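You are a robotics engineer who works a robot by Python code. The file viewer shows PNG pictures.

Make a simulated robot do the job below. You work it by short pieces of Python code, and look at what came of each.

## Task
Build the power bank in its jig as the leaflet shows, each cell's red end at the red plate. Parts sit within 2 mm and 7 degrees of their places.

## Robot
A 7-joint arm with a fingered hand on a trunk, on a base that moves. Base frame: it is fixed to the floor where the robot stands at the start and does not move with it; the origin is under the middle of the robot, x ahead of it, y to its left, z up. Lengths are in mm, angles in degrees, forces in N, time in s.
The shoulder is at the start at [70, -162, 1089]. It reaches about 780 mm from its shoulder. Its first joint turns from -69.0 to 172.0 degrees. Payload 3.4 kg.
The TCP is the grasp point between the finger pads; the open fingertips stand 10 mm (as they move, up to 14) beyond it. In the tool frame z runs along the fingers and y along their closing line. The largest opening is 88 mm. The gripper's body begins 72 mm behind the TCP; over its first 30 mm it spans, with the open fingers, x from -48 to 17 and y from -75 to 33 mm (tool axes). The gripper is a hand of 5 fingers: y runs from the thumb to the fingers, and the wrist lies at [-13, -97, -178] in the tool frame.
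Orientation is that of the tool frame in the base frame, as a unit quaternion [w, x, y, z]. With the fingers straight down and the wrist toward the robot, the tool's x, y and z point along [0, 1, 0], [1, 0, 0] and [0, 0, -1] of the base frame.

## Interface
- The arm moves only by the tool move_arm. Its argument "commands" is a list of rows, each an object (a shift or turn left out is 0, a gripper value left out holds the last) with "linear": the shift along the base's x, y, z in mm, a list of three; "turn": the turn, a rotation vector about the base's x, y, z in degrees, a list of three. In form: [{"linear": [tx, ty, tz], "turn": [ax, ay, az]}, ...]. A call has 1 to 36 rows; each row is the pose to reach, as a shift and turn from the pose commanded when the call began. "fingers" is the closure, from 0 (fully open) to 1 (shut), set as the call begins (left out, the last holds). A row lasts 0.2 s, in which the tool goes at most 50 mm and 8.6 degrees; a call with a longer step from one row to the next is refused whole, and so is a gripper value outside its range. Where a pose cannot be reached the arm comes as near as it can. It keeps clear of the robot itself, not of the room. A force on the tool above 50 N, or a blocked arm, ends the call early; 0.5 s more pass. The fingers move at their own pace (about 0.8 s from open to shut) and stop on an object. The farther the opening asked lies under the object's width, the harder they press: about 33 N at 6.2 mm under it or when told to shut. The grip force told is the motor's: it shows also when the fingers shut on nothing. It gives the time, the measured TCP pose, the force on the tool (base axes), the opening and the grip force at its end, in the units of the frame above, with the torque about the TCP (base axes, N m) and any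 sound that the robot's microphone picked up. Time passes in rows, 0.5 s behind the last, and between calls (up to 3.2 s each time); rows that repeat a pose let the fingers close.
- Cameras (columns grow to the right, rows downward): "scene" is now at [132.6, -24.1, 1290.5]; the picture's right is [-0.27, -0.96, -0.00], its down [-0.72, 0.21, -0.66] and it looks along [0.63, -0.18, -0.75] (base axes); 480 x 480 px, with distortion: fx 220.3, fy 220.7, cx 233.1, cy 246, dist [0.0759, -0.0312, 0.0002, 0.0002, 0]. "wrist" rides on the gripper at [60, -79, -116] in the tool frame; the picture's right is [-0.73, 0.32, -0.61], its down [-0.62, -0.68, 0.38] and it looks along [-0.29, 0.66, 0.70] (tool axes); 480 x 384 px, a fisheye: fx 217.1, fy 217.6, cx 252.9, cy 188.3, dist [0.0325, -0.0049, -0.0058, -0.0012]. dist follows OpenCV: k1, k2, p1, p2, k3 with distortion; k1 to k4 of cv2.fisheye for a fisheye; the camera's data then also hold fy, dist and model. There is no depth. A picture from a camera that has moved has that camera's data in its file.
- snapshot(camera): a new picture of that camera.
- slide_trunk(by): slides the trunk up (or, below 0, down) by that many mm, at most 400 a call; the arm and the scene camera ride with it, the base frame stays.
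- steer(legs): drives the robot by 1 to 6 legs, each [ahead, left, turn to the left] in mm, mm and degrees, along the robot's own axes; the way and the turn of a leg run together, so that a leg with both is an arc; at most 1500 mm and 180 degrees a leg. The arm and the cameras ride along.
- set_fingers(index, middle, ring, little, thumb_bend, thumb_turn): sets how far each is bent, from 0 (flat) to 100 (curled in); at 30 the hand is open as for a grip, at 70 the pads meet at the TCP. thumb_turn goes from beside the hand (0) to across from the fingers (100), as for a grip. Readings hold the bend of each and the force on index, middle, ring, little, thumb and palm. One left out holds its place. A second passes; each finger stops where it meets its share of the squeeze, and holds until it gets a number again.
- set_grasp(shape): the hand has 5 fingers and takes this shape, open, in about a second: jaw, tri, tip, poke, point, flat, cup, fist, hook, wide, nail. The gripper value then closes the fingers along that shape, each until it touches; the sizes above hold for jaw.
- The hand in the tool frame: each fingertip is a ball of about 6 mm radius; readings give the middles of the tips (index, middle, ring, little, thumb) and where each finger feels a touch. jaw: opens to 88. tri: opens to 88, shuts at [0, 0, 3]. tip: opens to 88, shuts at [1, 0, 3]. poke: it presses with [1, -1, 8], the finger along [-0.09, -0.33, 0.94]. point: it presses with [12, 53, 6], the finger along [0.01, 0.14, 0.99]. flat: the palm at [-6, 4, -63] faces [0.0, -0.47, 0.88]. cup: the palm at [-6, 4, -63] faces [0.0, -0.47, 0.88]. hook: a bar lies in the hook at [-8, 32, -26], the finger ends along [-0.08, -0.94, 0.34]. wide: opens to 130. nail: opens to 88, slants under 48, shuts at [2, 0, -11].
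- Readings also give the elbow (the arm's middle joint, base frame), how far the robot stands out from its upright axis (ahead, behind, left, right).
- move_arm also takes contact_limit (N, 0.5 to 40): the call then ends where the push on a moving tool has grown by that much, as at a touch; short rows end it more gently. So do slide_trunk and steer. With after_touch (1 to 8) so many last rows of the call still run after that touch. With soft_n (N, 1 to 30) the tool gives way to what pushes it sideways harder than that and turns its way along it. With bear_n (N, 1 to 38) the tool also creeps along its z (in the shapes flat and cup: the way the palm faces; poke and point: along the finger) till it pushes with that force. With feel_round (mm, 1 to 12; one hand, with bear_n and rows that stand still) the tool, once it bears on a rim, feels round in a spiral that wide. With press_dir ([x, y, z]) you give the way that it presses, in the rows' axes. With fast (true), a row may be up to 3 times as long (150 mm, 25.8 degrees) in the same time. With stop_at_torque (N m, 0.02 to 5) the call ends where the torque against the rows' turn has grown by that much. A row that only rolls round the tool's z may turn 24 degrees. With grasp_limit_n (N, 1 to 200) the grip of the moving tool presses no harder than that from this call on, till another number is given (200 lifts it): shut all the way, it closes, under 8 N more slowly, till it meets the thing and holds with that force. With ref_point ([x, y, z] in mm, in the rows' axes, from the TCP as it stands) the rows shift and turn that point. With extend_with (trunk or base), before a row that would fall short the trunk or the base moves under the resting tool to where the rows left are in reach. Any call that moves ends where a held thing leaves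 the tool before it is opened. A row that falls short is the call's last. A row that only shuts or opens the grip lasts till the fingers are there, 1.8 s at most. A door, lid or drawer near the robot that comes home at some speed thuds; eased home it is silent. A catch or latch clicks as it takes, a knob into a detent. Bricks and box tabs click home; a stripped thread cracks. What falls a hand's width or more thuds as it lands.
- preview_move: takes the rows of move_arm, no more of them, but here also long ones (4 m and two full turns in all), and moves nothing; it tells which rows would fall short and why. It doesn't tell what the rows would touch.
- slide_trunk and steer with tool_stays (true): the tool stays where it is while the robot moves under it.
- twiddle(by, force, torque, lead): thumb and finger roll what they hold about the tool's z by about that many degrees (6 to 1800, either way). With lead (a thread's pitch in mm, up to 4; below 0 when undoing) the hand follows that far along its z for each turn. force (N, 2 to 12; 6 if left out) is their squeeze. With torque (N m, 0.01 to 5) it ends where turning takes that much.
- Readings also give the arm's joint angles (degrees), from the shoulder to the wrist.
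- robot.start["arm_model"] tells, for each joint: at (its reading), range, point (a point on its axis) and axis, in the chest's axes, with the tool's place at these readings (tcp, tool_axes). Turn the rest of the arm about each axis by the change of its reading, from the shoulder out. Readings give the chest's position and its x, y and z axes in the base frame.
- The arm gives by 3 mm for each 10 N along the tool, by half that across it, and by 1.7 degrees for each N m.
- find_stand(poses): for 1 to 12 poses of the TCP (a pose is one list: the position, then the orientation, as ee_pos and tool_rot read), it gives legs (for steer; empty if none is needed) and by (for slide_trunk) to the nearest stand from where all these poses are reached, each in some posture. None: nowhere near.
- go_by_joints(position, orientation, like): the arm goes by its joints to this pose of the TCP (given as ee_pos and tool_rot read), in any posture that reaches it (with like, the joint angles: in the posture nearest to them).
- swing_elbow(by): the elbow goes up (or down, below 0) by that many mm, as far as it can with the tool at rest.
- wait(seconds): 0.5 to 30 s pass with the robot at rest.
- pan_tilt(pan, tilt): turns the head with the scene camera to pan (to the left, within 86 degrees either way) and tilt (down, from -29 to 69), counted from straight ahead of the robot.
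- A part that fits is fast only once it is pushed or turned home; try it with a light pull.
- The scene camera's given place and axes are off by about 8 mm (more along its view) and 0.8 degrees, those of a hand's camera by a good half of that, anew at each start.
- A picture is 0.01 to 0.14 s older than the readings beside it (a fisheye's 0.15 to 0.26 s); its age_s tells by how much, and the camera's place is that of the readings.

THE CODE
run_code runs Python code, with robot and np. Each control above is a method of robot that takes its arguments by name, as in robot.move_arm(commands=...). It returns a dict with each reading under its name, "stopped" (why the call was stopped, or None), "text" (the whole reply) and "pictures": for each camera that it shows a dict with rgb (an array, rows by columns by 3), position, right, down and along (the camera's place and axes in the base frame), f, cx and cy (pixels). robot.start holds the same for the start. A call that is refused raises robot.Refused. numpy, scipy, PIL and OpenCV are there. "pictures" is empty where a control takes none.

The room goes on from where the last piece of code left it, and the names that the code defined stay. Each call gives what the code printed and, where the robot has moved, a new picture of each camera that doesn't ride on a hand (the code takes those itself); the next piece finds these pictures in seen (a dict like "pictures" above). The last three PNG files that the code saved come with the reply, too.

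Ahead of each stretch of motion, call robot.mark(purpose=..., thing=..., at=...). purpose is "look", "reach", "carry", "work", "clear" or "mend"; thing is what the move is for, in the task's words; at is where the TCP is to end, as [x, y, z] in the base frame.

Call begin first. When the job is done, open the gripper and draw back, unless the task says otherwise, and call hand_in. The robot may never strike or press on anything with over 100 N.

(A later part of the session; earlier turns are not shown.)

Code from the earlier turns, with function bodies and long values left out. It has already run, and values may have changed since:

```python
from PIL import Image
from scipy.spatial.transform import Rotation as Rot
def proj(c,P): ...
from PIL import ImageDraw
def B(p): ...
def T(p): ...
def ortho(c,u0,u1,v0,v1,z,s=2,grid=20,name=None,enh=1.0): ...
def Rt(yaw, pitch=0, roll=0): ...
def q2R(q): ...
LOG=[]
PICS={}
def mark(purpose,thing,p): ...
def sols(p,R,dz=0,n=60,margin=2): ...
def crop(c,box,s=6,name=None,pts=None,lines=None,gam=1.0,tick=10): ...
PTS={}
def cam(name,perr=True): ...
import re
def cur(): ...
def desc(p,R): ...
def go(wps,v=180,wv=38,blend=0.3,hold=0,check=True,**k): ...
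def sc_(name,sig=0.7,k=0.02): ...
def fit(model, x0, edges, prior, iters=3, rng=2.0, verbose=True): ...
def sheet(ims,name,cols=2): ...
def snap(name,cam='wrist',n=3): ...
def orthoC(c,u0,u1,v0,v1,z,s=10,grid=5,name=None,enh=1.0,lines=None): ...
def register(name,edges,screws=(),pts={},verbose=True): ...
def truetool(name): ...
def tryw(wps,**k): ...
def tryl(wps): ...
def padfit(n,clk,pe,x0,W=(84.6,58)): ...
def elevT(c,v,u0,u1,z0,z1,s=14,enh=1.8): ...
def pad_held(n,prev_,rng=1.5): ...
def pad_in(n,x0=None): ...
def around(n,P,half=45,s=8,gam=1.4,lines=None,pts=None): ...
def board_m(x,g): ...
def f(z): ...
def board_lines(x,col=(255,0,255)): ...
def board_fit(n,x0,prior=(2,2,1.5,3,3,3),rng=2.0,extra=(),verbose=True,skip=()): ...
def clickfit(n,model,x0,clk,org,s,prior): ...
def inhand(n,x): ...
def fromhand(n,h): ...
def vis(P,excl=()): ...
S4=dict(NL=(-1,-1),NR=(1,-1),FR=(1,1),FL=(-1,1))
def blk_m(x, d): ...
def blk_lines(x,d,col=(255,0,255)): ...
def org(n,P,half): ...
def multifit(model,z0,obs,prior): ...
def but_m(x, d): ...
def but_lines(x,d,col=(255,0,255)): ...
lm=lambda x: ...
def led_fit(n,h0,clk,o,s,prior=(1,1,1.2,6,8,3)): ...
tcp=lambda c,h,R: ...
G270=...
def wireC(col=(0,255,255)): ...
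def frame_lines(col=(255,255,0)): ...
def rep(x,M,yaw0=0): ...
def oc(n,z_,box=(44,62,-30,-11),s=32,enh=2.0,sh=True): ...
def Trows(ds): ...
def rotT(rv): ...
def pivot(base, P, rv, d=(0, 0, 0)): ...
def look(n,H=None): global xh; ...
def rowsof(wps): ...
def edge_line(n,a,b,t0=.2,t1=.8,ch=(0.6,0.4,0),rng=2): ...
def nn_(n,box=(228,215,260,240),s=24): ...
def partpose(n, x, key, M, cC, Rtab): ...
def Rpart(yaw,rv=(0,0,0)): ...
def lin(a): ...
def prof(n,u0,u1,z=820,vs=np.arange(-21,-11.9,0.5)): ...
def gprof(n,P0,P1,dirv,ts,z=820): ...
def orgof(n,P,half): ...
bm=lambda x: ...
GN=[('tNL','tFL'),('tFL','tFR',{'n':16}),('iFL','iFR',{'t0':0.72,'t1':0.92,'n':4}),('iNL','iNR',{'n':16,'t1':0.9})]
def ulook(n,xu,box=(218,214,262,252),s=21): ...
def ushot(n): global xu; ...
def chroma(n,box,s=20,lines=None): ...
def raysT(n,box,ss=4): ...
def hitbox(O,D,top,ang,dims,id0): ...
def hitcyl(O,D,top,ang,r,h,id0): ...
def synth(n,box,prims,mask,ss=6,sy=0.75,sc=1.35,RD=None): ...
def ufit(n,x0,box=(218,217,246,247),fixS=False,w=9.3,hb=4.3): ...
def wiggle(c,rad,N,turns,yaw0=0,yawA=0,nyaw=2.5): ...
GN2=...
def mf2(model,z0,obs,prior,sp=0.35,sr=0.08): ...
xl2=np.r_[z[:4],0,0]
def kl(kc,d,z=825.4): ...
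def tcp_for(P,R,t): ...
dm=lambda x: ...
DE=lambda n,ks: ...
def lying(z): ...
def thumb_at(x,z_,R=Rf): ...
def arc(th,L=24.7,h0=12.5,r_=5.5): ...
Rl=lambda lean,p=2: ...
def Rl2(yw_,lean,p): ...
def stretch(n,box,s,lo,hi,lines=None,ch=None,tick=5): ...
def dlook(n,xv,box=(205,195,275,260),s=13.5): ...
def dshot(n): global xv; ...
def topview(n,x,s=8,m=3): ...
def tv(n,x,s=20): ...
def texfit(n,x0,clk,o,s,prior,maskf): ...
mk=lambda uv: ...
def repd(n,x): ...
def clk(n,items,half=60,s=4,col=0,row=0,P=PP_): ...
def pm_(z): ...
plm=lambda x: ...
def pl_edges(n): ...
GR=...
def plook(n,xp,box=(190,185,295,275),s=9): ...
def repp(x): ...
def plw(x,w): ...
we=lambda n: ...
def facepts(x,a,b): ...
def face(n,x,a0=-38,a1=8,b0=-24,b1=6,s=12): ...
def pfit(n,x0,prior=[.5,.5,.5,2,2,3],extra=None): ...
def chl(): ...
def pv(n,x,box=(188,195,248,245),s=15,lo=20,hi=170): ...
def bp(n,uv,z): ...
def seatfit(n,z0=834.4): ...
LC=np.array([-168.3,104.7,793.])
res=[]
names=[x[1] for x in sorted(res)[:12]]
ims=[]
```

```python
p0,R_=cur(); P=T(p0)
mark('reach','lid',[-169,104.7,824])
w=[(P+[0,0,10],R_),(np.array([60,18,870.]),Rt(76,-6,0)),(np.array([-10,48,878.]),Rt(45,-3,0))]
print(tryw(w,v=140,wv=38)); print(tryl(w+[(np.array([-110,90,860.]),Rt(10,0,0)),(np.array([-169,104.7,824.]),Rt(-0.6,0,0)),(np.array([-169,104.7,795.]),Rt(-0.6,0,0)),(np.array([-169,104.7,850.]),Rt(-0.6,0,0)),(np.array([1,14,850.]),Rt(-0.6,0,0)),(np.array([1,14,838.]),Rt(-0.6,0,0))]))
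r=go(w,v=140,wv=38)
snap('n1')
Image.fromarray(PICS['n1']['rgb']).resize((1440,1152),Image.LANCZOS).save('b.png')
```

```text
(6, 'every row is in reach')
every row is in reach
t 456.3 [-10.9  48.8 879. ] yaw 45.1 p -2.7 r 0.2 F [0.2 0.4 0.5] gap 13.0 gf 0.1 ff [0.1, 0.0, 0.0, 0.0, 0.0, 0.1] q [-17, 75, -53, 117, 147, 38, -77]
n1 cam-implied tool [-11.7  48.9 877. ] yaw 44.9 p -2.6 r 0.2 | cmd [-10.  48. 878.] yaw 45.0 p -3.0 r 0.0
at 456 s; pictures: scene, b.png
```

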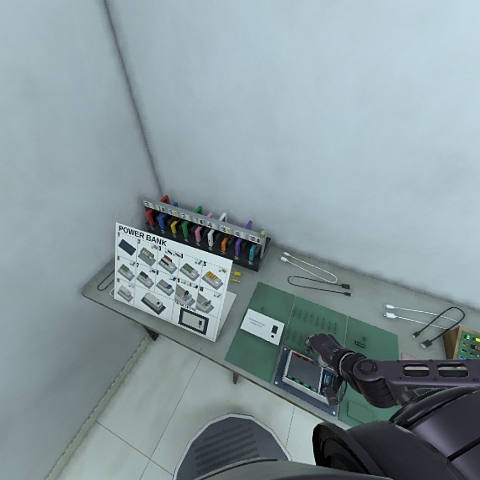

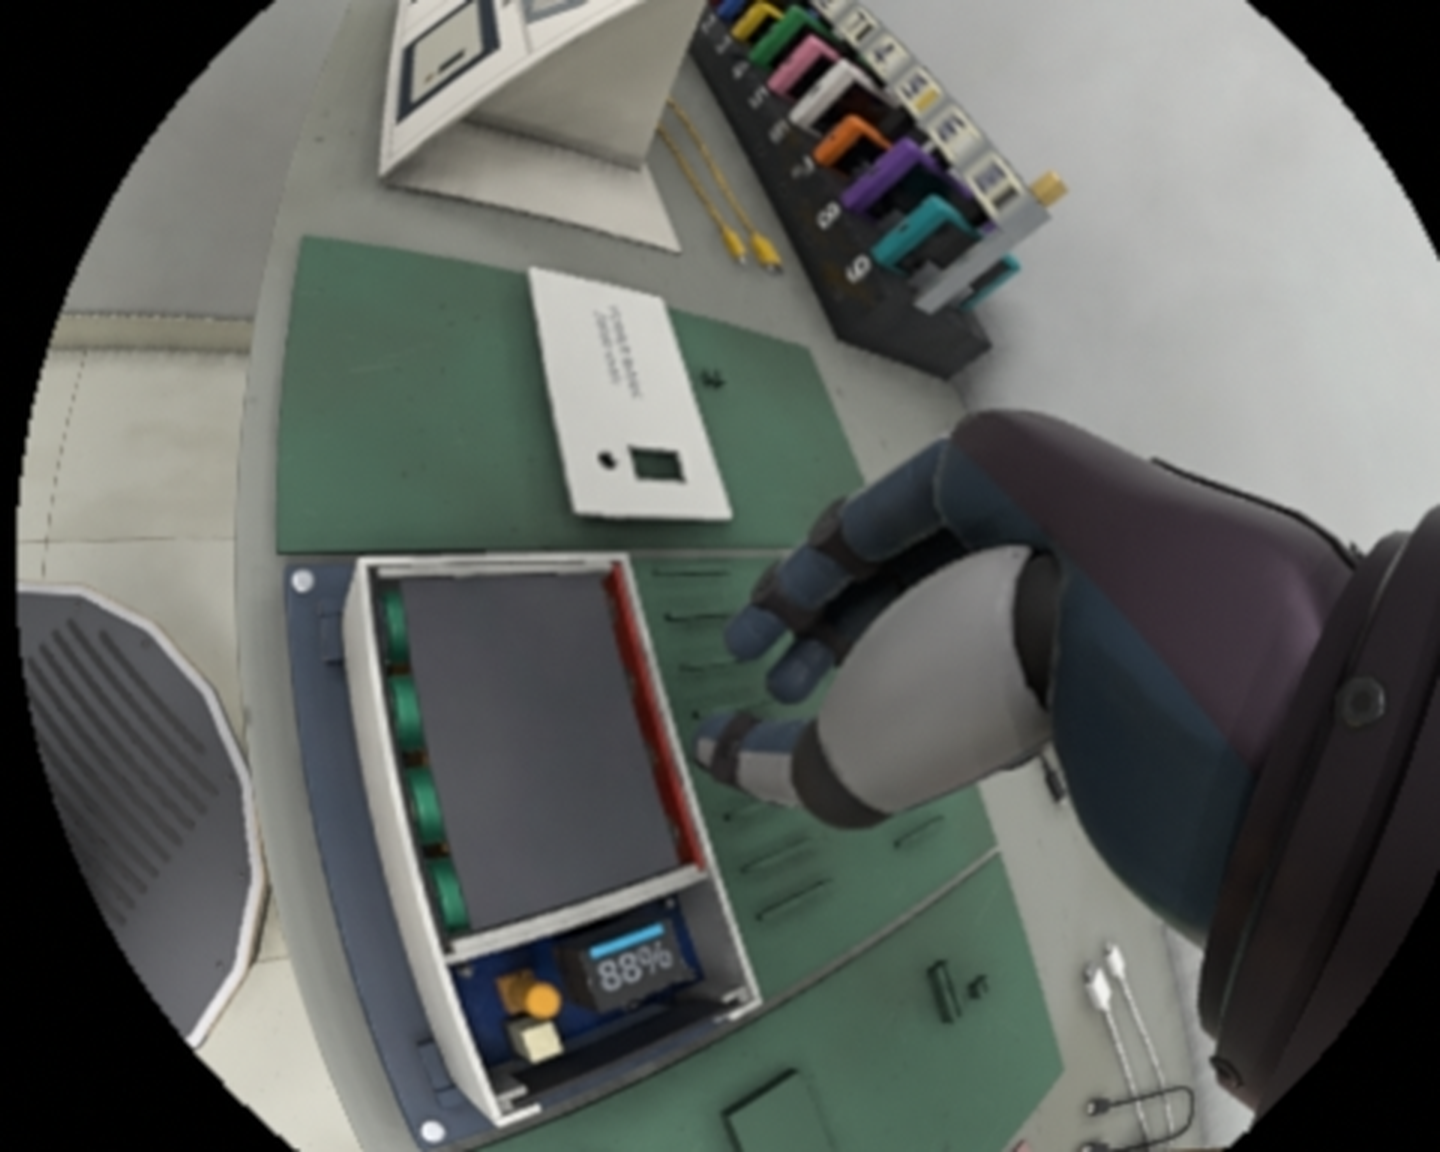

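```python
print(GN,GN2,GR,G270)
register('n1',GN,('sNR','sNL'))
crop(sc_('n1'),(135,275,265,384),13,gam=1.7,name='c.png');
a=orthoC(cam('n1'),20,75,-45,45,834.6,s=10,enh=1.7,lines=[((62.5,-32.6),(62.5,32.6),(255,0,255)),((64.5,-32.6),(64.5,32.6),(255,0,255))])
b=ortho(cam('n1'),-250,-85,50,160,793.4,s=7,grid=10)
sheet([a,b],'a.png',2)
```

```text
[('tNL', 'tFL'), ('tFL', 'tFR', {'n': 16}), ('iFL', 'iFR', {'t0': 0.72, 't1': 0.92, 'n': 4}), ('iNL', 'iNR', {'n': 16, 't1': 0.9})] [('tNL', 'tFL'), ('tFL', 'tFR', {'n': 16}), ('iFL', 'iFR', {'t0': 0.72, 't1': 0.92, 'n': 4}), ('iNL', 'iNR', {'n': 14, 't1': 0.8}), ('dRN', 'dRF', {'n': 8, 't0': 0.15, 't1': 0.8})] [('tNL', 'tFL', {'t1': 0.4}), ('bNL', 'bNR', {'t0': 0.2, 't1': 0.85}), ('iNL', 'iNR', {'t0': 0.05, 't1': 0.85, 'n': 16}), ('bNR', 'bFR', {'t0': 0.2, 't1': 0.8}), ('tNL', 'bNL', {'t1': 0.5, 'n': 4})] [('tFL', 'tFR', {'t0': 0.1, 't1': 0.97, 'n': 16}), ('iNL', 'iNR', {'t0': 0.72, 't1': 0.8, 'n': 4}), ('tNL', 'tNR', {'t0': 0.1, 't1': 0.62, 'n': 10}), ('tFR', 'tNR', {'t0': 0.02, 't1': 0.11, 'n': 4}), ('tNL', 'tFL', {'n': 10}), ('dLN', 'dLF', {'n': 10})]
n1 reg [ 0.04 -0.17  0.28  0.01  0.03 -0.06] ['sNL'] n 48 rms 0.23 tool [-11.4  48.9 877.9] yaw 45.0 p -2.6 r 0.3
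at 456 s; pictures: c.png
```

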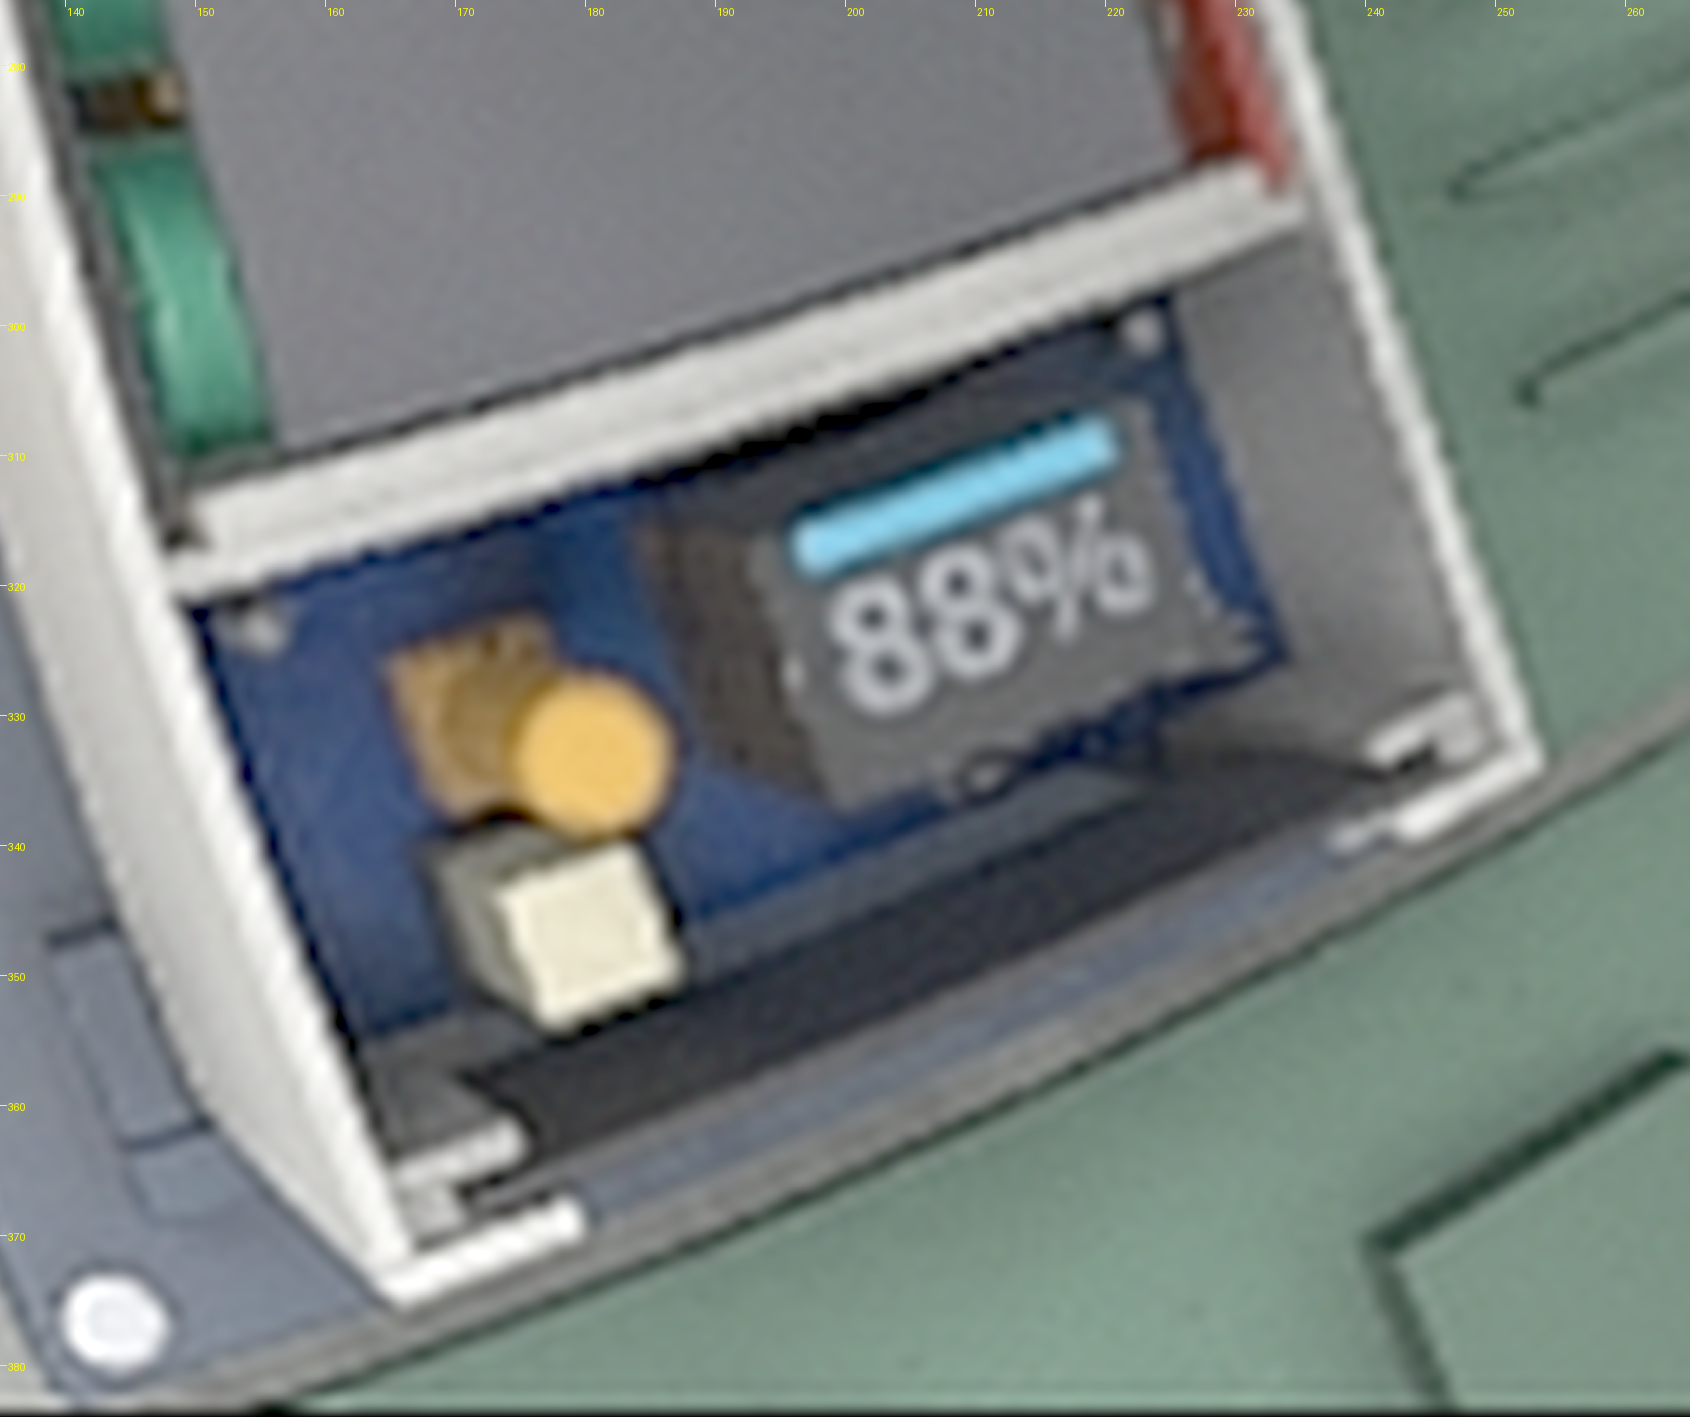

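```python
LD=np.array([134.5,78.5,2.0]); LW=np.array([41.9,6.2,16.3,26.2]); LHo=np.array([42.0,-19.2])
def lidm(x,d=None,w=None):
    d=LD if d is None else d; w=LW if w is None else w
    M=blk_m(x,d); R=Rot.from_euler('ZYX',x[3:6],degrees=True).as_matrix()
    for k,(a,b) in S4.items(): M['w'+k]=x[:3]+R@[w[0]+a*w[2]/2,w[1]+b*w[3]/2,0]
    M['H']=x[:3]+R@[LHo[0],LHo[1],0]; return M
def lid_edges(n,sides='NFLR',win=True,opt={}):
    cp=T(cam(n)['position']); E=[]
    for s,(a,b) in {'N':('NL','NR'),'F':('FL','FR'),'L':('NL','FL'),'R':('NR','FR')}.items():
        if s in sides: E.append((n,a,b,dict({'n':14,'t0':0.05,'t1':0.95},**opt.get(s,{}))))
    if win:
        for a,b in (('wNL','wNR'),('wFL','wFR'),('wNL','wFL'),('wNR','wFR')): E.append((n,a,b,{'n':4,'t0':0.25,'t1':0.75}))
    return E
E=lid_edges('n1')+lid_edges('e4','NFL')+lid_edges('r12','NFR',opt={'N':{'t0':0.3},'F':{'t0':0.3}})+lid_edges('u4','NFR',opt={'N':{'t0':0.4},'F':{'t0':0.3}})+lid_edges('r2','NL')
z=fit(lambda z:lidm(np.r_[z[:4],0,0],[z[4],z[5],2],z[6:10]),[-168.3,104.7,793.4,-0.6,134.5,78.5,41.9,6.2,16.3,26.2],E,[2,2,1,1,1,1,1,1,1,1],rng=2.2)
xl=np.r_[z[:4],0,0]
```

```text
fit [-167.57  103.37  794.06   -0.42  134.31   78.82   42.03    5.98   16.23
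   26.22]
   [('n1', 'NL', 'NR', 14, 0.1), ('n1', 'FL', 'FR', 14, 0.0), ('n1', 'NL', 'FL', 14, -0.04), ('n1', 'NR', 'FR', 14, -0.5), ('n1', 'wNL', 'wNR', 4, 0.26), ('n1', 'wFL', 'wFR', 4, -0.4), ('n1', 'wNL', 'wFL', 4, -0.15), ('n1', 'wNR', 'wFR', 4, 0.3), ('e4', 'NL', 'NR', 14, -1.1), ('e4', 'FL', 'FR', 14, 0.26), ('e4', 'NL', 'FL', 14, 1.61), ('e4', 'wNL', 'wNR', 4, -0.88), ('e4', 'wFL', 'wFR', 4, 0.31), ('e4', 'wNL', 'wFL', 4, 0.01), ('e4', 'wNR', 'wFR', 4, -0.76), ('r12', 'NL', 'NR', 14, 0.0), ('r12', 'FL', 'FR', 14, -0.2), ('r12', 'NR', 'FR', 14, 0.5), ('r12', 'wNL', 'wNR', 4, 0.11), ('r12', 'wFL', 'wFR', 4, -0.5), ('r12', 'wNL', 'wFL', 4, 0.31), ('r12', 'wNR', 'wFR', 4, 0.44), ('u4', 'NL', 'NR', 14, 0.0), ('u4', 'FL', 'FR', 14, -0.3), ('u4', 'NR', 'FR', 14, -0.3), ('u4', 'wNL', 'wNR', 4, 0.11), ('u4', 'wFL', 'wFR', 4, -0.65), ('u4', 'wNL', 'wFL', 4, -0.39), ('u4', 'wNR', 'wFR', 4, -0.0), ('r2', 'NL', 'NR', 9, 1.09), ('r2', 'NL', 'FL', 14, -0.33), ('r2', 'wNL', 'wNR', 4, 0.22), ('r2', 'wFL', 'wFR', 4, 0.31), ('r2', 'wNL', 'wFL', 4, 0.01), ('r2', 'wNR', 'wFR', 4, 0.05)]
at 456 s; pictures: none, as the robot has not moved
```

```python
LD=np.array([134.3,78.6,2.0]); LW=np.array([42.0,6.05,16.23,26.2])
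mark('reach','lid',[-168.5,103.4,815])
r=go([(np.array([-105,86,866.]),Rt(16,-1,0)),(np.array([-166,102.8,836.]),Rt(-0.4,0,0)),(np.array([-168.5,103.4,814.]),Rt(-0.4,0,0))],v=150,wv=38,hold=1,fingers=0.0,grasp_limit_n=8)
snap('n2')
xl2=fit(lambda z:lidm(np.r_[z[:4],0,0]),xl[:4],lid_edges('n2','NFL',False,opt={'N':{'t1':0.4},'F':{'t1':0.4}}),[2,2,1,1],rng=4); xl2=np.r_[xl2,0,0]
print(r['fingertips'])
crop(sc_('n2'),(60,60,400,384),4,gam=1.3,name='c.png',lines=blk_lines(xl2,LD));
```

```text
Traceback (most recent call last):
  File "code298", line 4, in <module>
    r=go([(np.array([-105,86,866.]),Rt(16,-1,0)),(np.array([-166,102.8,836.]),Rt(-0.4,0,0)),(np.array([-168.5,103.4,814.]),Rt(-0.4,0,0))],v=150,wv=38,hold=1,fingers=0.0,grasp_limit_n=8)
  File "code20", line 38, in go
    if not t.startswith('every row'): raise Exception(t)
                                      ^^^^^^^^^^^^^^^^^^
Exception: would fall short: row 4, 5, 6, 7, 8, 9, 10 (row 4: joint 5 at its end (1 is at the shoulder); short by 15.0 mm and 4.0 degrees; another posture of the arm reaches the last pose; with extend_with the robot looks for a place from which the rows are in reach)
fingertips at the last pose, as now bent (base frame): [[648.0, 5.0, 810.0], [638.0, -7.0, 811.0], [622.0, -12.0, 869.0], [617.0, -20.0, 874.0], [620.0, 13.0, 812.0]]
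at 456 s; pictures: scene
```

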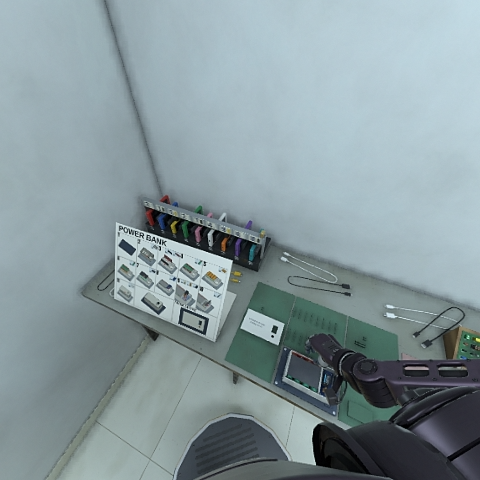

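```python
print([ (j['range']) for j in robot.start['arm_model']['joints']] if 'joints' in robot.start['arm_model'] else robot.start['arm_model'])
for t in LOG:
    d=dict(l.split(': ',1) for l in t.split('\n') if ': ' in l)
    try:
        p=np.array(eval(d['ee_pos'])); R=q2R(eval(d['tool_rot'])); s=desc(p,R); yaw=float(s.split('yaw')[1].split()[0])
        if abs(yaw)<50 and float(d['time'])>0 and T(p)[0]<100: print(d['time'],s,d['joint angles'],T(np.array(eval(d['elbow']))).round(0),d['trunk travel left (down, up)'])
    except Exception as e: pass
```

```text
{'at': [126.91, 3.83, -99.88, 110.88, 86.32, -80.79, 107.46], 'range': [[-66.0, 170.0], [-23.0, 147.0], [-147.0, 147.0], [2.0, 144.0], [-164.0, 164.0], [-81.0, 81.0], [-172.0, 172.0]], 'point': [[69.3, -94.5, 0.1], [69.3, -161.0, 0.1], [143.2, -167.2, 55.7], [320.1, -153.5, 182.6], [331.3, -66.6, 172.1], [306.7, 100.6, 117.9], [339.9, 100.6, 74.0]], 'axis': [[0.0, -1.0, 0.0006], [0.6011, -0.0005, -0.7992], [0.7974, -0.0665, 0.5997], [-0.583, 0.1717, 0.7941], [-0.1386, 0.9421, -0.3054], [0.7615, 0.2986, 0.5753], [0.6028, 0.0, -0.7979]], 'slides': [False, False, False, False, False, False, False], 'tcp': [403.8, 113.3, -59.8], 'tool_axes': [[0.0012, 1.0, 0.0008], [1.0, -0.0012, 0.0013], [0.0013, 0.0008, -1.0]]}
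12.8 [-169.6    1.3  871.1] yaw -2.9 p 0.1 r 0.3 [-19.0, 3.4, -18.9, 109.2, -36.4, -73.8, 67.1] [  62. -226. 1079.] [-864.0, 76.0]
13.7 [-170.     1.   871.2] yaw -2.9 p 0.1 r 0.2 [-19.0, 3.3, -19.0, 109.2, -36.6, -73.9, 67.1] [  61. -230. 1079.] [-864.0, 76.0]
14.8 [-175.8    1.3  842.1] yaw -2.9 p 0.1 r 0.2 [-17.6, 2.5, -18.8, 101.9, -38.0, -69.0, 70.6] [  56. -226. 1076.] [-864.0, 76.0]
16.6 [-176.7    0.7  816.6] yaw -2.9 p -0.0 r 0.3 [-16.2, 2.0, -18.5, 94.6, -39.4, -64.2, 74.3] [  49. -221. 1071.] [-864.0, 76.0]
17.5 [-176.9    0.6  817.2] yaw -2.9 p -0.0 r 0.3 [-16.3, 2.0, -18.5, 94.7, -39.4, -64.3, 74.2] [  49. -221. 1071.] [-864.0, 76.0]
20.3 [  2.1  13.1 838.2] yaw -0.5 p -0.2 r 0.0 [-39.0, 22.0, -6.3, 110.1, -25.2, -51.9, 75.0] [ 194. -225. 1140.] [-864.0, 76.0]
22.3 [  0.   13.6 827.4] yaw 0.4 p -0.1 r 0.2 [-38.4, 21.7, -6.5, 107.8, -25.7, -49.7, 75.1] [ 193. -224. 1135.] [-865.0, 75.0]
24.0 [  1.2  12.9 828. ] yaw 0.4 p -0.1 r 0.2 [-38.6, 21.7, -6.3, 107.7, -25.7, -49.4, 75.1] [ 196. -224. 1135.] [-865.0, 75.0]
25.9 [  1.1  13.2 823.8] yaw -0.5 p -0.1 r 0.2 [-38.1, 21.0, -6.1, 106.8, -25.9, -49.3, 75.4] [ 190. -226. 1135.] [-865.0, 75.0]
27.2 [  1.8  14.9 859.6] yaw -0.7 p 0.4 r 0.1 [-40.9, 23.0, -4.7, 115.8, -22.1, -55.4, 72.4] [ 203. -223. 1143.] [-865.0, 75.0]
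60.4 [-189.5  168.1  845.5] yaw -1.0 p 0.0 r 0.2 [52.8, 37.5, -109.9, 81.5, 17.6, -63.8, 127.8] [   5.   85. 1212.] [-865.0, 75.0]
62.4 [-189.9  167.2  818.3] yaw -0.7 p 0.0 r 0.2 [50.3, 34.0, -111.0, 73.9, 16.7, -59.6, 129.2] [  -7.   76. 1197.] [-865.0, 75.0]
63.9 [-190.6  167.4  818.1] yaw -0.7 p 0.0 r 0.2 [50.3, 33.9, -111.0, 73.8, 16.6, -59.5, 129.2] [  -7.   74. 1197.] [-865.0, 75.0]
66.9 [-14.6  55.5 886.7] yaw -0.2 p -0.0 r 0.3 [40.8, 63.2, -117.0, 118.8, -7.7, -78.7, 142.2] [ 147.   68. 1249.] [-865.0, 75.0]
69.5 [-19.3  45.9 872.9] yaw 4.9 p -8.5 r 1.0 [9.2, 61.2, -85.3, 114.6, -25.7, -79.9, 131.1] [ 182.   11. 1208.] [-865.0, 75.0]
71.2 [-19.   44.4 871.7] yaw 9.6 p -9.5 r 0.8 [6.5, 61.7, -83.5, 113.7, -30.0, -76.7, 129.1] [ 189.   10. 1209.] [-865.0, 75.0]
73.1 [-16.3  37.7 873.7] yaw -1.3 p -8.7 r 0.0 [-12.2, 54.6, -57.1, 115.2, -28.0, -80.6, 119.9] [ 207.  -41. 1183.] [-865.0, 75.0]
74.9 [-15.3  41.  870. ] yaw 3.8 p -9.2 r 0.9 [-18.1, 54.2, -50.3, 114.1, -31.8, -73.0, 116.2] [ 216.  -56. 1184.] [-865.0, 75.0]
77.0 [-17.7  47.8 871.5] yaw -0.8 p -8.4 r -0.2 [-26.2, 45.0, -33.6, 113.8, -30.7, -71.1, 104.4] [ 218. -105. 1166.] [-865.0, 75.0]
78.7 [-16.2  52.5 869.3] yaw -7.1 p -10.9 r -0.6 [-29.9, 34.2, -23.2, 112.2, -35.7, -70.8, 98.2] [ 203. -153. 1138.] [-865.0, 75.0]
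81.5 [-15.2  50.3 868.1] yaw -10.4 p -14.2 r 2.6 [-32.6, 28.0, -18.8, 110.5, -42.9, -67.1, 100.8] [ 195. -185. 1130.] [-865.0, 75.0]
84.1 [-15.8  49.4 847.2] yaw -10.6 p -14.9 r 0.6 [-30.3, 25.6, -20.0, 104.4, -45.8, -65.9, 101.7] [ 178. -186. 1119.] [-865.0, 75.0]
85.6 [-15.6  49.7 846.9] yaw -10.6 p -14.9 r 0.4 [-30.2, 25.5, -20.0, 104.3, -45.9, -66.0, 101.7] [ 181. -186. 1121.] [-865.0, 75.0]
339.8 [-186.6  204.3  818.4] yaw 14.1 p 0.3 r 0.4 [58.0, 38.3, -119.8, 74.2, 14.0, -45.2, 123.2] [   1.   97. 1209.] [-844.0, 96.0]
340.9 [-185.6  202.7  802.7] yaw 14.1 p 0.3 r 0.4 [55.3, 36.5, -119.0, 69.7, 12.6, -43.1, 124.0] [  -1.   88. 1198.] [-844.0, 96.0]
342.3 [-185.5  202.7  801.1] yaw 14.1 p 0.3 r 0.4 [55.1, 36.4, -118.9, 69.9, 12.4, -43.4, 124.2] [  -4.   88. 1199.] [-844.0, 96.0]
348.5 [ 43.8  -5.4 849.2] yaw -16.0 p 0.5 r 0.5 [-46.4, 12.5, 4.8, 119.5, -24.1, -58.0, 74.4] [ 188. -282. 1128.] [-844.0, 96.0]
349.5 [ 46.6  -6.7 842. ] yaw -15.4 p -0.6 r -0.7 [-46.2, 12.5, 3.7, 117.7, -26.9, -57.1, 75.9] [ 186. -282. 1129.] [-844.0, 96.0]
350.0 [ 46.3  -6.7 842.1] yaw -15.4 p -0.6 r -0.7 [-46.1, 12.5, 3.7, 117.7, -26.8, -57.1, 75.8] [ 186. -282. 1129.] [-844.0, 96.0]
351.6 [ 45.3  -5.9 839.5] yaw -15.4 p -0.6 r -0.7 [-45.9, 12.3, 3.6, 117.0, -27.2, -56.7, 76.0] [ 187. -283. 1128.] [-843.0, 97.0]
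355.0 [ 44.6  -6.5 836. ] yaw -13.7 p -0.6 r -0.3 [-46.3, 12.1, 3.9, 116.5, -27.0, -54.3, 74.7] [ 186. -283. 1127.] [-843.0, 97.0]
356.2 [ 45.7  -7.  834.8] yaw -13.7 p -0.6 r -0.3 [-46.1, 12.3, 4.1, 116.0, -26.8, -54.0, 74.7] [ 185. -285. 1128.] [-843.0, 97.0]
358.2 [ 46.9  -3.6 850.5] yaw -13.7 p -0.6 r -0.3 [-47.3, 13.0, 4.8, 119.7, -25.1, -56.3, 73.3] [ 194. -285. 1132.] [-843.0, 97.0]
359.5 [ 60.2   3.4 846.2] yaw -13.6 p 0.4 r 0.5 [-47.8, 15.3, 6.6, 117.9, -21.2, -54.1, 73.5] [ 202. -275. 1138.] [-843.0, 97.0]
361.3 [ 57.    4.8 842.2] yaw -13.5 p 0.5 r 0.4 [-47.0, 15.0, 6.4, 116.6, -21.4, -53.5, 73.4] [ 198. -273. 1131.] [-843.0, 97.0]
362.1 [ 62.7   4.6 842.4] yaw -13.6 p 0.5 r 0.3 [-47.5, 15.2, 6.9, 116.9, -21.0, -53.3, 73.4] [ 201. -276. 1138.] [-843.0, 97.0]
363.7 [ 60.7   4.5 839.4] yaw -13.5 p 0.5 r 0.6 [-47.2, 15.3, 6.9, 116.3, -20.8, -53.0, 73.3] [ 196. -271. 1134.] [-843.0, 97.0]
365.4 [ 60.5   4.6 839.3] yaw -13.5 p 0.5 r 0.6 [-47.1, 15.4, 6.9, 116.2, -20.5, -52.9, 73.2] [ 200. -271. 1133.] [-843.0, 97.0]
456.3 [-10.9  48.8 879. ] yaw 45.1 p -2.7 r 0.2 [-16.8, 74.8, -53.1, 116.8, 146.6, 37.5, -76.7] [ 236.    2. 1251.] [-843.0, 97.0]
at 456 s; pictures: none, as the robot has not moved
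```

```python
A=np.array; Rl=Rt(-0.4,0,0); end=[(A([-166,102.8,836.]),Rl),(A([-168.5,103.4,814.]),Rl)]
print(sols(A([-168.5,103.4,796.]),Rl)); print(sols(A([1,14,842.]),Rl)); print(sols(A([1,14,860.]),Rl))
cands={'a':[(A([-105,86,866.]),Rt(16,-1,0))],'b':[(A([-105,86,866.]),Rt(40,-1,0)),(A([-150,100,845.]),Rt(20,0,0))],'c':[(A([-50,62,866.]),Rt(10,0,0)),(A([-110,88,858.]),Rt(0,0,0))],'d':[(A([-105,86,858.]),Rt(25,-1,0))],'e':[(A([-105,86,862.]),Rt(20,8,0))],'f':[(A([-105,86,862.]),Rt(20,0,8))],'g':[(A([-105,86,862.]),Rt(20,0,-8))],'h':[(A([-105,86,862.]),Rt(20,-8,0))]}
for k,w in cands.items():
    print(k,[tryw(w+end,v=v,wv=wv) for v,wv in ((150,38),(90,20),(45,12))], tryl(w+end)[:120])
```

```text
[[64, 24, -145, 86, -158, 64, -21], [63, 25, -142, 86, 21, -64, 157], [48, 35, -115, 86, 12, -70, 138], [29, 38, -84, 86, 1, -72, 119], [11, 32, -54, 86, -10, -70, 99], [1, 23, -33, 86, 162, 67, -96], [0, 22, -32, 86, -19, -66, 82], [-6, -2, 1, 86, 149, 54, -128], [-6, -5, 5, 86, -32, -52, 48], [-2, -21, 26, 86, -34, -41, 26]]
[[9, 62, -86, 117, -17, -79, 134], [4, 62, -81, 117, 162, 78, -49], [-13, 59, -59, 117, -20, -75, 121], [-13, 59, -58, 117, 159, 75, -59], [-30, 49, -34, 117, 157, 69, -75], [-32, 47, -31, 117, -23, -68, 103], [-41, 20, -3, 117, 158, 55, -111], [-41, 20, -2, 117, -22, -55, 68], [-40, 3, 11, 117, -16, -48, 45], [-36, -10, 22, 117, -9, -45, 23]]
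[[-4, 63, -71, 121, -18, -79, 126], [-19, 59, -50, 121, 160, 76, -64], [-28, 54, -38, 121, -21, -73, 109], [-43, 23, -3, 121, 159, 58, -111], [-43, 21, -2, 121, -21, -58, 68], [-41, 2, 12, 121, -15, -51, 42], [-33, -19, 30, 121, -2, -47, 7]]
a [(7, 'row 3: joint 5 at its end (1 is at the shoulder)'), (13, 'row 5: joint 5 at its end (1 is at the shoulder)'), (23, 'row 8: joint 5 at its end (1 is at the shoulder)')] would fall short: row 1, 2, 3 (row 1: joint 5 at its end (1 is at the shoulder); short by 40.0 mm and 11.0 degrees; anot
b [(10, 'row 5: joint 3, 5 at its end (1 is at the shoulder)'), (18, 'row 7: joint 5 at its end (1 is at the shoulder)'), (31, 'row 14: joint 3, 5 at its end (1 is at the shoulder)')] would fall short: row 2, 3, 4 (row 2: joint 5 at its end (1 is at the shoulder); short by 47.0 mm and 18.0 degrees; anot
c [(10, 'row 4: joint 5 at its end (1 is at the shoulder)'), (18, 'row 8: joint 5 at its end (1 is at the shoulder)'), (32, 'row 13: joint 5 at its end (1 is at the shoulder)')] would fall short: row 1, 2, 3, 4 (row 1: joint 5 at its end (1 is at the shoulder); short by 9.0 mm and 7.0 degrees; ano
d [(8, 'row 4: joint 5 at its end (1 is at the shoulder)'), (14, 'row 6: joint 5 at its end (1 is at the shoulder)'), (25, 'row 9: joint 5 at its end (1 is at the shoulder)')] would fall short: row 1, 2, 3 (row 1: joint 5 at its end (1 is at the shoulder); short by 31.0 mm and 6.0 degrees; anoth
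e [(8, 'row 2: joint 5 at its end (1 is at the shoulder)'), (14, 'row 4: joint 3, 5 at its end (1 is at the shoulder)'), (24, 'row 6: joint 5 at its end (1 is at the shoulder)')] would fall short: row 1, 2, 3 (row 1: joint 5 at its end (1 is at the shoulder); short by 57.0 mm and 15.0 degrees; anot
f [(8, 'row 4: joint 5 at its end (1 is at the shoulder)'), (14, 'row 7: joint 3, 5 at its end (1 is at the shoulder)'), (24, 'row 11: joint 5 at its end (1 is at the shoulder)')] would fall short: row 1, 2, 3 (row 1: joint 5 at its end (1 is at the shoulder); short by 14.0 mm and 4.0 degrees; anoth
g [(8, 'row 3: joint 5 at its end (1 is at the shoulder)'), (14, 'row 4: joint 5 at its end (1 is at the shoulder)'), (24, 'row 7: joint 5 at its end (1 is at the shoulder)')] would fall short: row 1, 2, 3 (row 1: joint 5 at its end (1 is at the shoulder); short by 50.0 mm and 13.0 degrees; anot
h [(8, 'every row is in reach'), (14, 'every row is in reach'), (24, 'every row is in reach')] every row is in reach
at 456 s; pictures: scene
```

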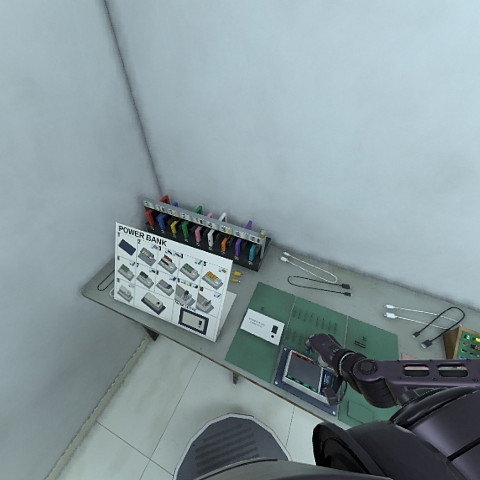

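```python
for pt in (-6,-8,-12,-16):
    w=[(A([-105,86,864.]),Rt(18,pt,0))]+end
    full=w+[(A([-168.5,103.4,795.]),Rl),(A([-168.5,103.4,825.]),Rl),(A([-140,88,856.]),Rl),(A([1,14,856.]),Rl),(A([1,14,838.]),Rl),(A([1,14,838.]),Rt(-3,2,0)),(A([1,14,838.]),Rt(2,2,2))]
    print(pt,tryw(w,v=130,wv=30),tryl(full))
```

```text
-6 (9, 'every row is in reach') every row is in reach
-8 (9, 'every row is in reach') every row is in reach
-12 (10, 'every row is in reach') every row is in reach
-16 (10, 'every row is in reach') every row is in reach
at 456 s; pictures: scene
```

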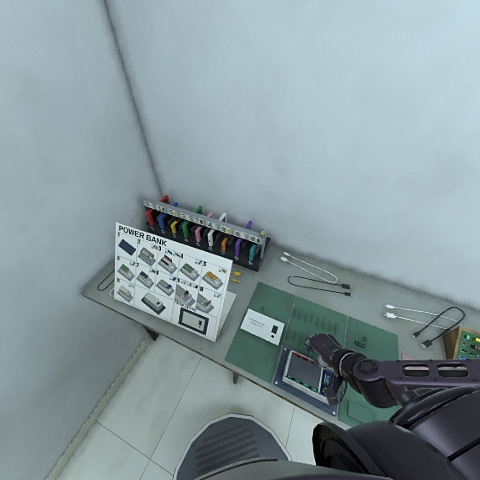

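```python
mark('reach','lid',[-168.5,103.4,816])
r=go([(A([-105,86,866.]),Rt(18,-11,0)),(A([-165,102.6,838.]),Rt(0,-1,0)),(A([-168.5,103.4,816.]),Rl)],v=130,wv=30,hold=1,fingers=0.0,grasp_limit_n=8)
snap('n2')
xl2=fit(lambda z:lidm(np.r_[z[:4],0,0]),xl[:4],lid_edges('n2','NFL',False,opt={'N':{'t1':0.4},'F':{'t1':0.4}}),[2,2,1,1],rng=4); xl2=np.r_[xl2,0,0]
print(r['fingertips'])
crop(sc_('n2'),(60,60,400,384),4,gam=1.3,name='c.png',lines=blk_lines(xl2,LD));
```

```text
t 459.2 [-170.2  102.1  816.6] yaw -0.4 p 0.4 r 0.2 F [-0.4  0.5 -0.7] gap 82.0 gf 0.1 ff [0.0, 0.0, 0.0, 0.0, 0.0, 0.1] q [-2, 21, -28, 92, 162, 70, -103]
n2 cam-implied tool [-171.6  103.6  816.7] yaw -0.5 p 0.3 r 0.1 | cmd [-168.5  103.4  816. ] yaw -0.4 p -0.0 r 0.0
fit [-168.44  104.43  793.77   -0.34]
   [('n2', 'NL', 'NR', 14, 0.04), ('n2', 'FL', 'FR', 14, 0.0), ('n2', 'NL', 'FL', 14, 0.03)]
[[6.9, 46.8, 3.7], [-7.3, 49.9, 2.8], [-20.8, -5.3, -46.6], [-29.8, -7.2, -52.4], [-0.5, -50.0, 1.0]]
at 459 s; pictures: scene, c.png
```

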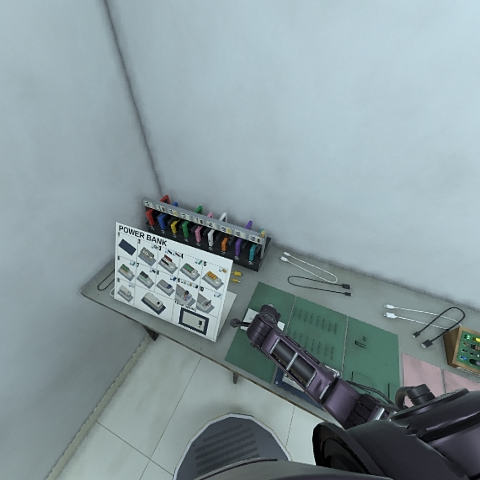

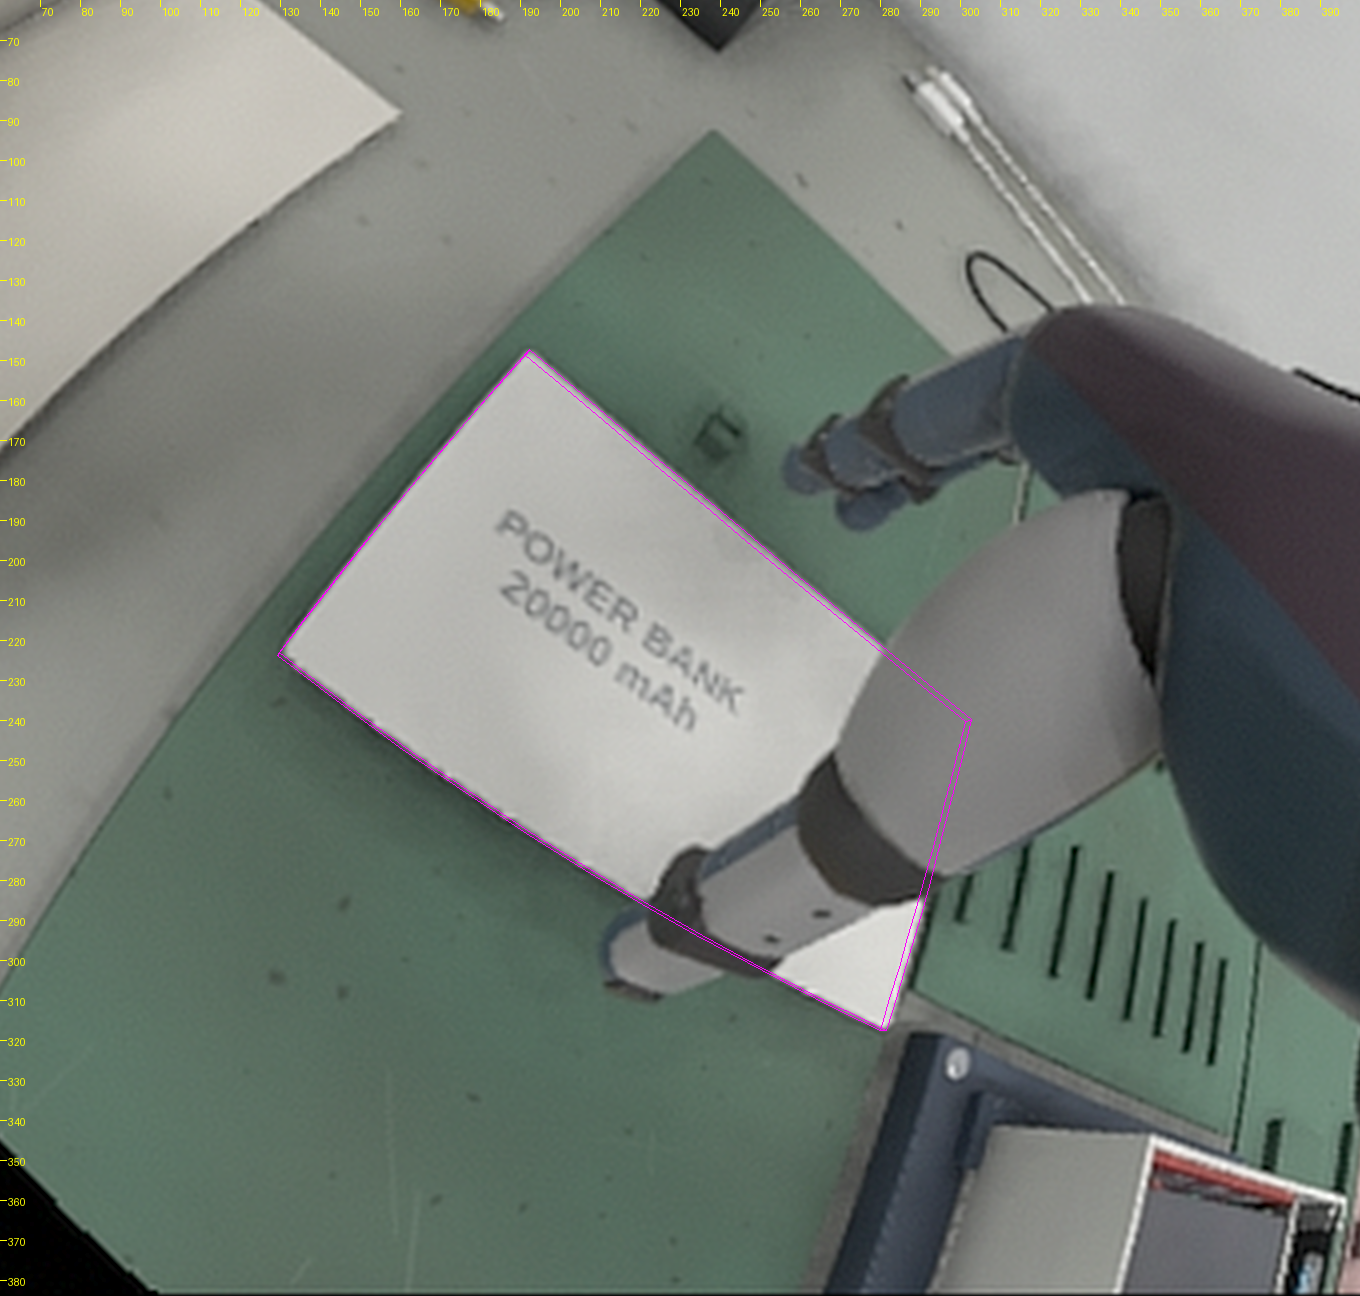

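```python
ims=[ortho(cam(n),-220,-150,135,190,z,s=8,grid=10,enh=1.8) for z in (783.7,790) for n in ['n2','u3','e3']]
sheet(ims,'a.png',3)
pw,Rw=truetool('n2'); print(desc(pw,Rw),[T(pw+Rw@np.array(f)).round(1) for f in np.array(r['fingertips'])[[0,1,4]]], r['bend'])
```

```text
[-170.6  102.8  816.6] yaw -0.5 p 0.4 r 0.1 [array([-177.2,  149.6,  812.6]), array([-162.9,  152.6,  813.5]), array([-170.5,   52.8,  816. ])] [31.0, 30.0, 95.0, 96.0, 34.0, 98.0]
at 459 s; pictures: a.png
```

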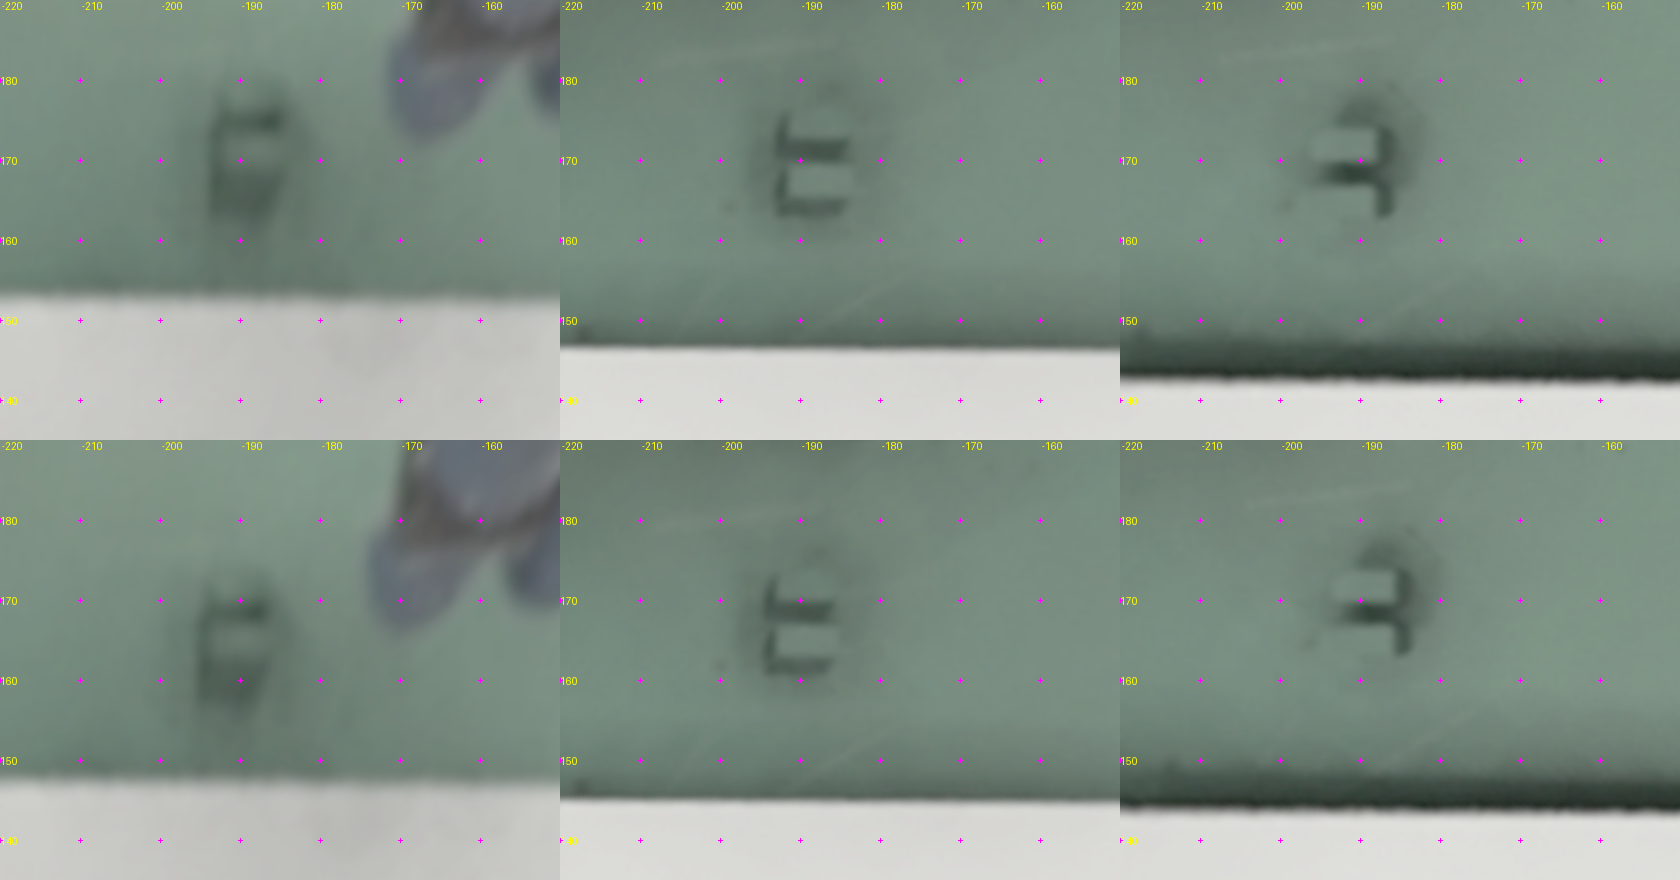

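```python
p0,R_=cur(); P=T(p0); tg=P+[1.4,2.9,-20.8]
mark('reach','lid',tg)
r=go([(P+[1.4,2.9,-7],Rl),(tg,Rl)],v=25,hold=1,contact_limit=3)
snap('n3')
xl3=np.r_[fit(lambda z:lidm(np.r_[z[:4],0,0]),xl2[:4],lid_edges('n3','NFL',False,opt={'N':{'t1':0.4},'F':{'t1':0.4}})+DE('n3',[('NL','NR',{'t0':0.85,'t1':0.97,'n':5}),('NR','FR',{'t0':0.03,'t1':0.2,'n':5})]),[2,2,1,1],rng=3),0,0]
pw,Rw=truetool('n3'); print(desc(pw,Rw),[(T(pw+Rw@np.array(f))-xl3[:3]).round(1) for f in np.array(r['fingertips'])[[0,1,4]]])
crop(sc_('n3'),(90,110,340,350),5,gam=1.3,name='c.png',lines=blk_lines(xl3,LD));
```

```text
t 460.8 [-168.1  107.4  795.6] yaw -0.4 p 0.3 r 0.2 F [ 0.1 -0.4 -1.2] gap 82.0 gf 0.0 ff [0.1, 0.0, 0.0, 0.0, 0.0, 0.0] q [-2, 19, -25, 86, 160, 64, -103]
n3 cam-implied tool [-168.3  108.   795.4] yaw -0.4 p 0.3 r 0.1 | cmd [-167.1  106.3  795.2] yaw -0.4 p -0.0 r 0.0
fit [-167.56  104.73  792.71   -0.34]
   [('n3', 'NL', 'NR', 14, -0.0), ('n3', 'FL', 'FR', 14, -0.0), ('n3', 'NL', 'FL', 14, -0.0), ('n3', 'NL', 'NR', 5, -0.01), ('n3', 'NR', 'FR', 5, 0.0)]
[-168.1  107.5  795.5] yaw -0.4 p 0.3 r 0.1 [array([-7.1, 49.6, -1.1]), array([ 7.1, 52.6, -0.3]), array([ -0.4, -47.2,   2.1])]
at 461 s; pictures: scene, c.png
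```

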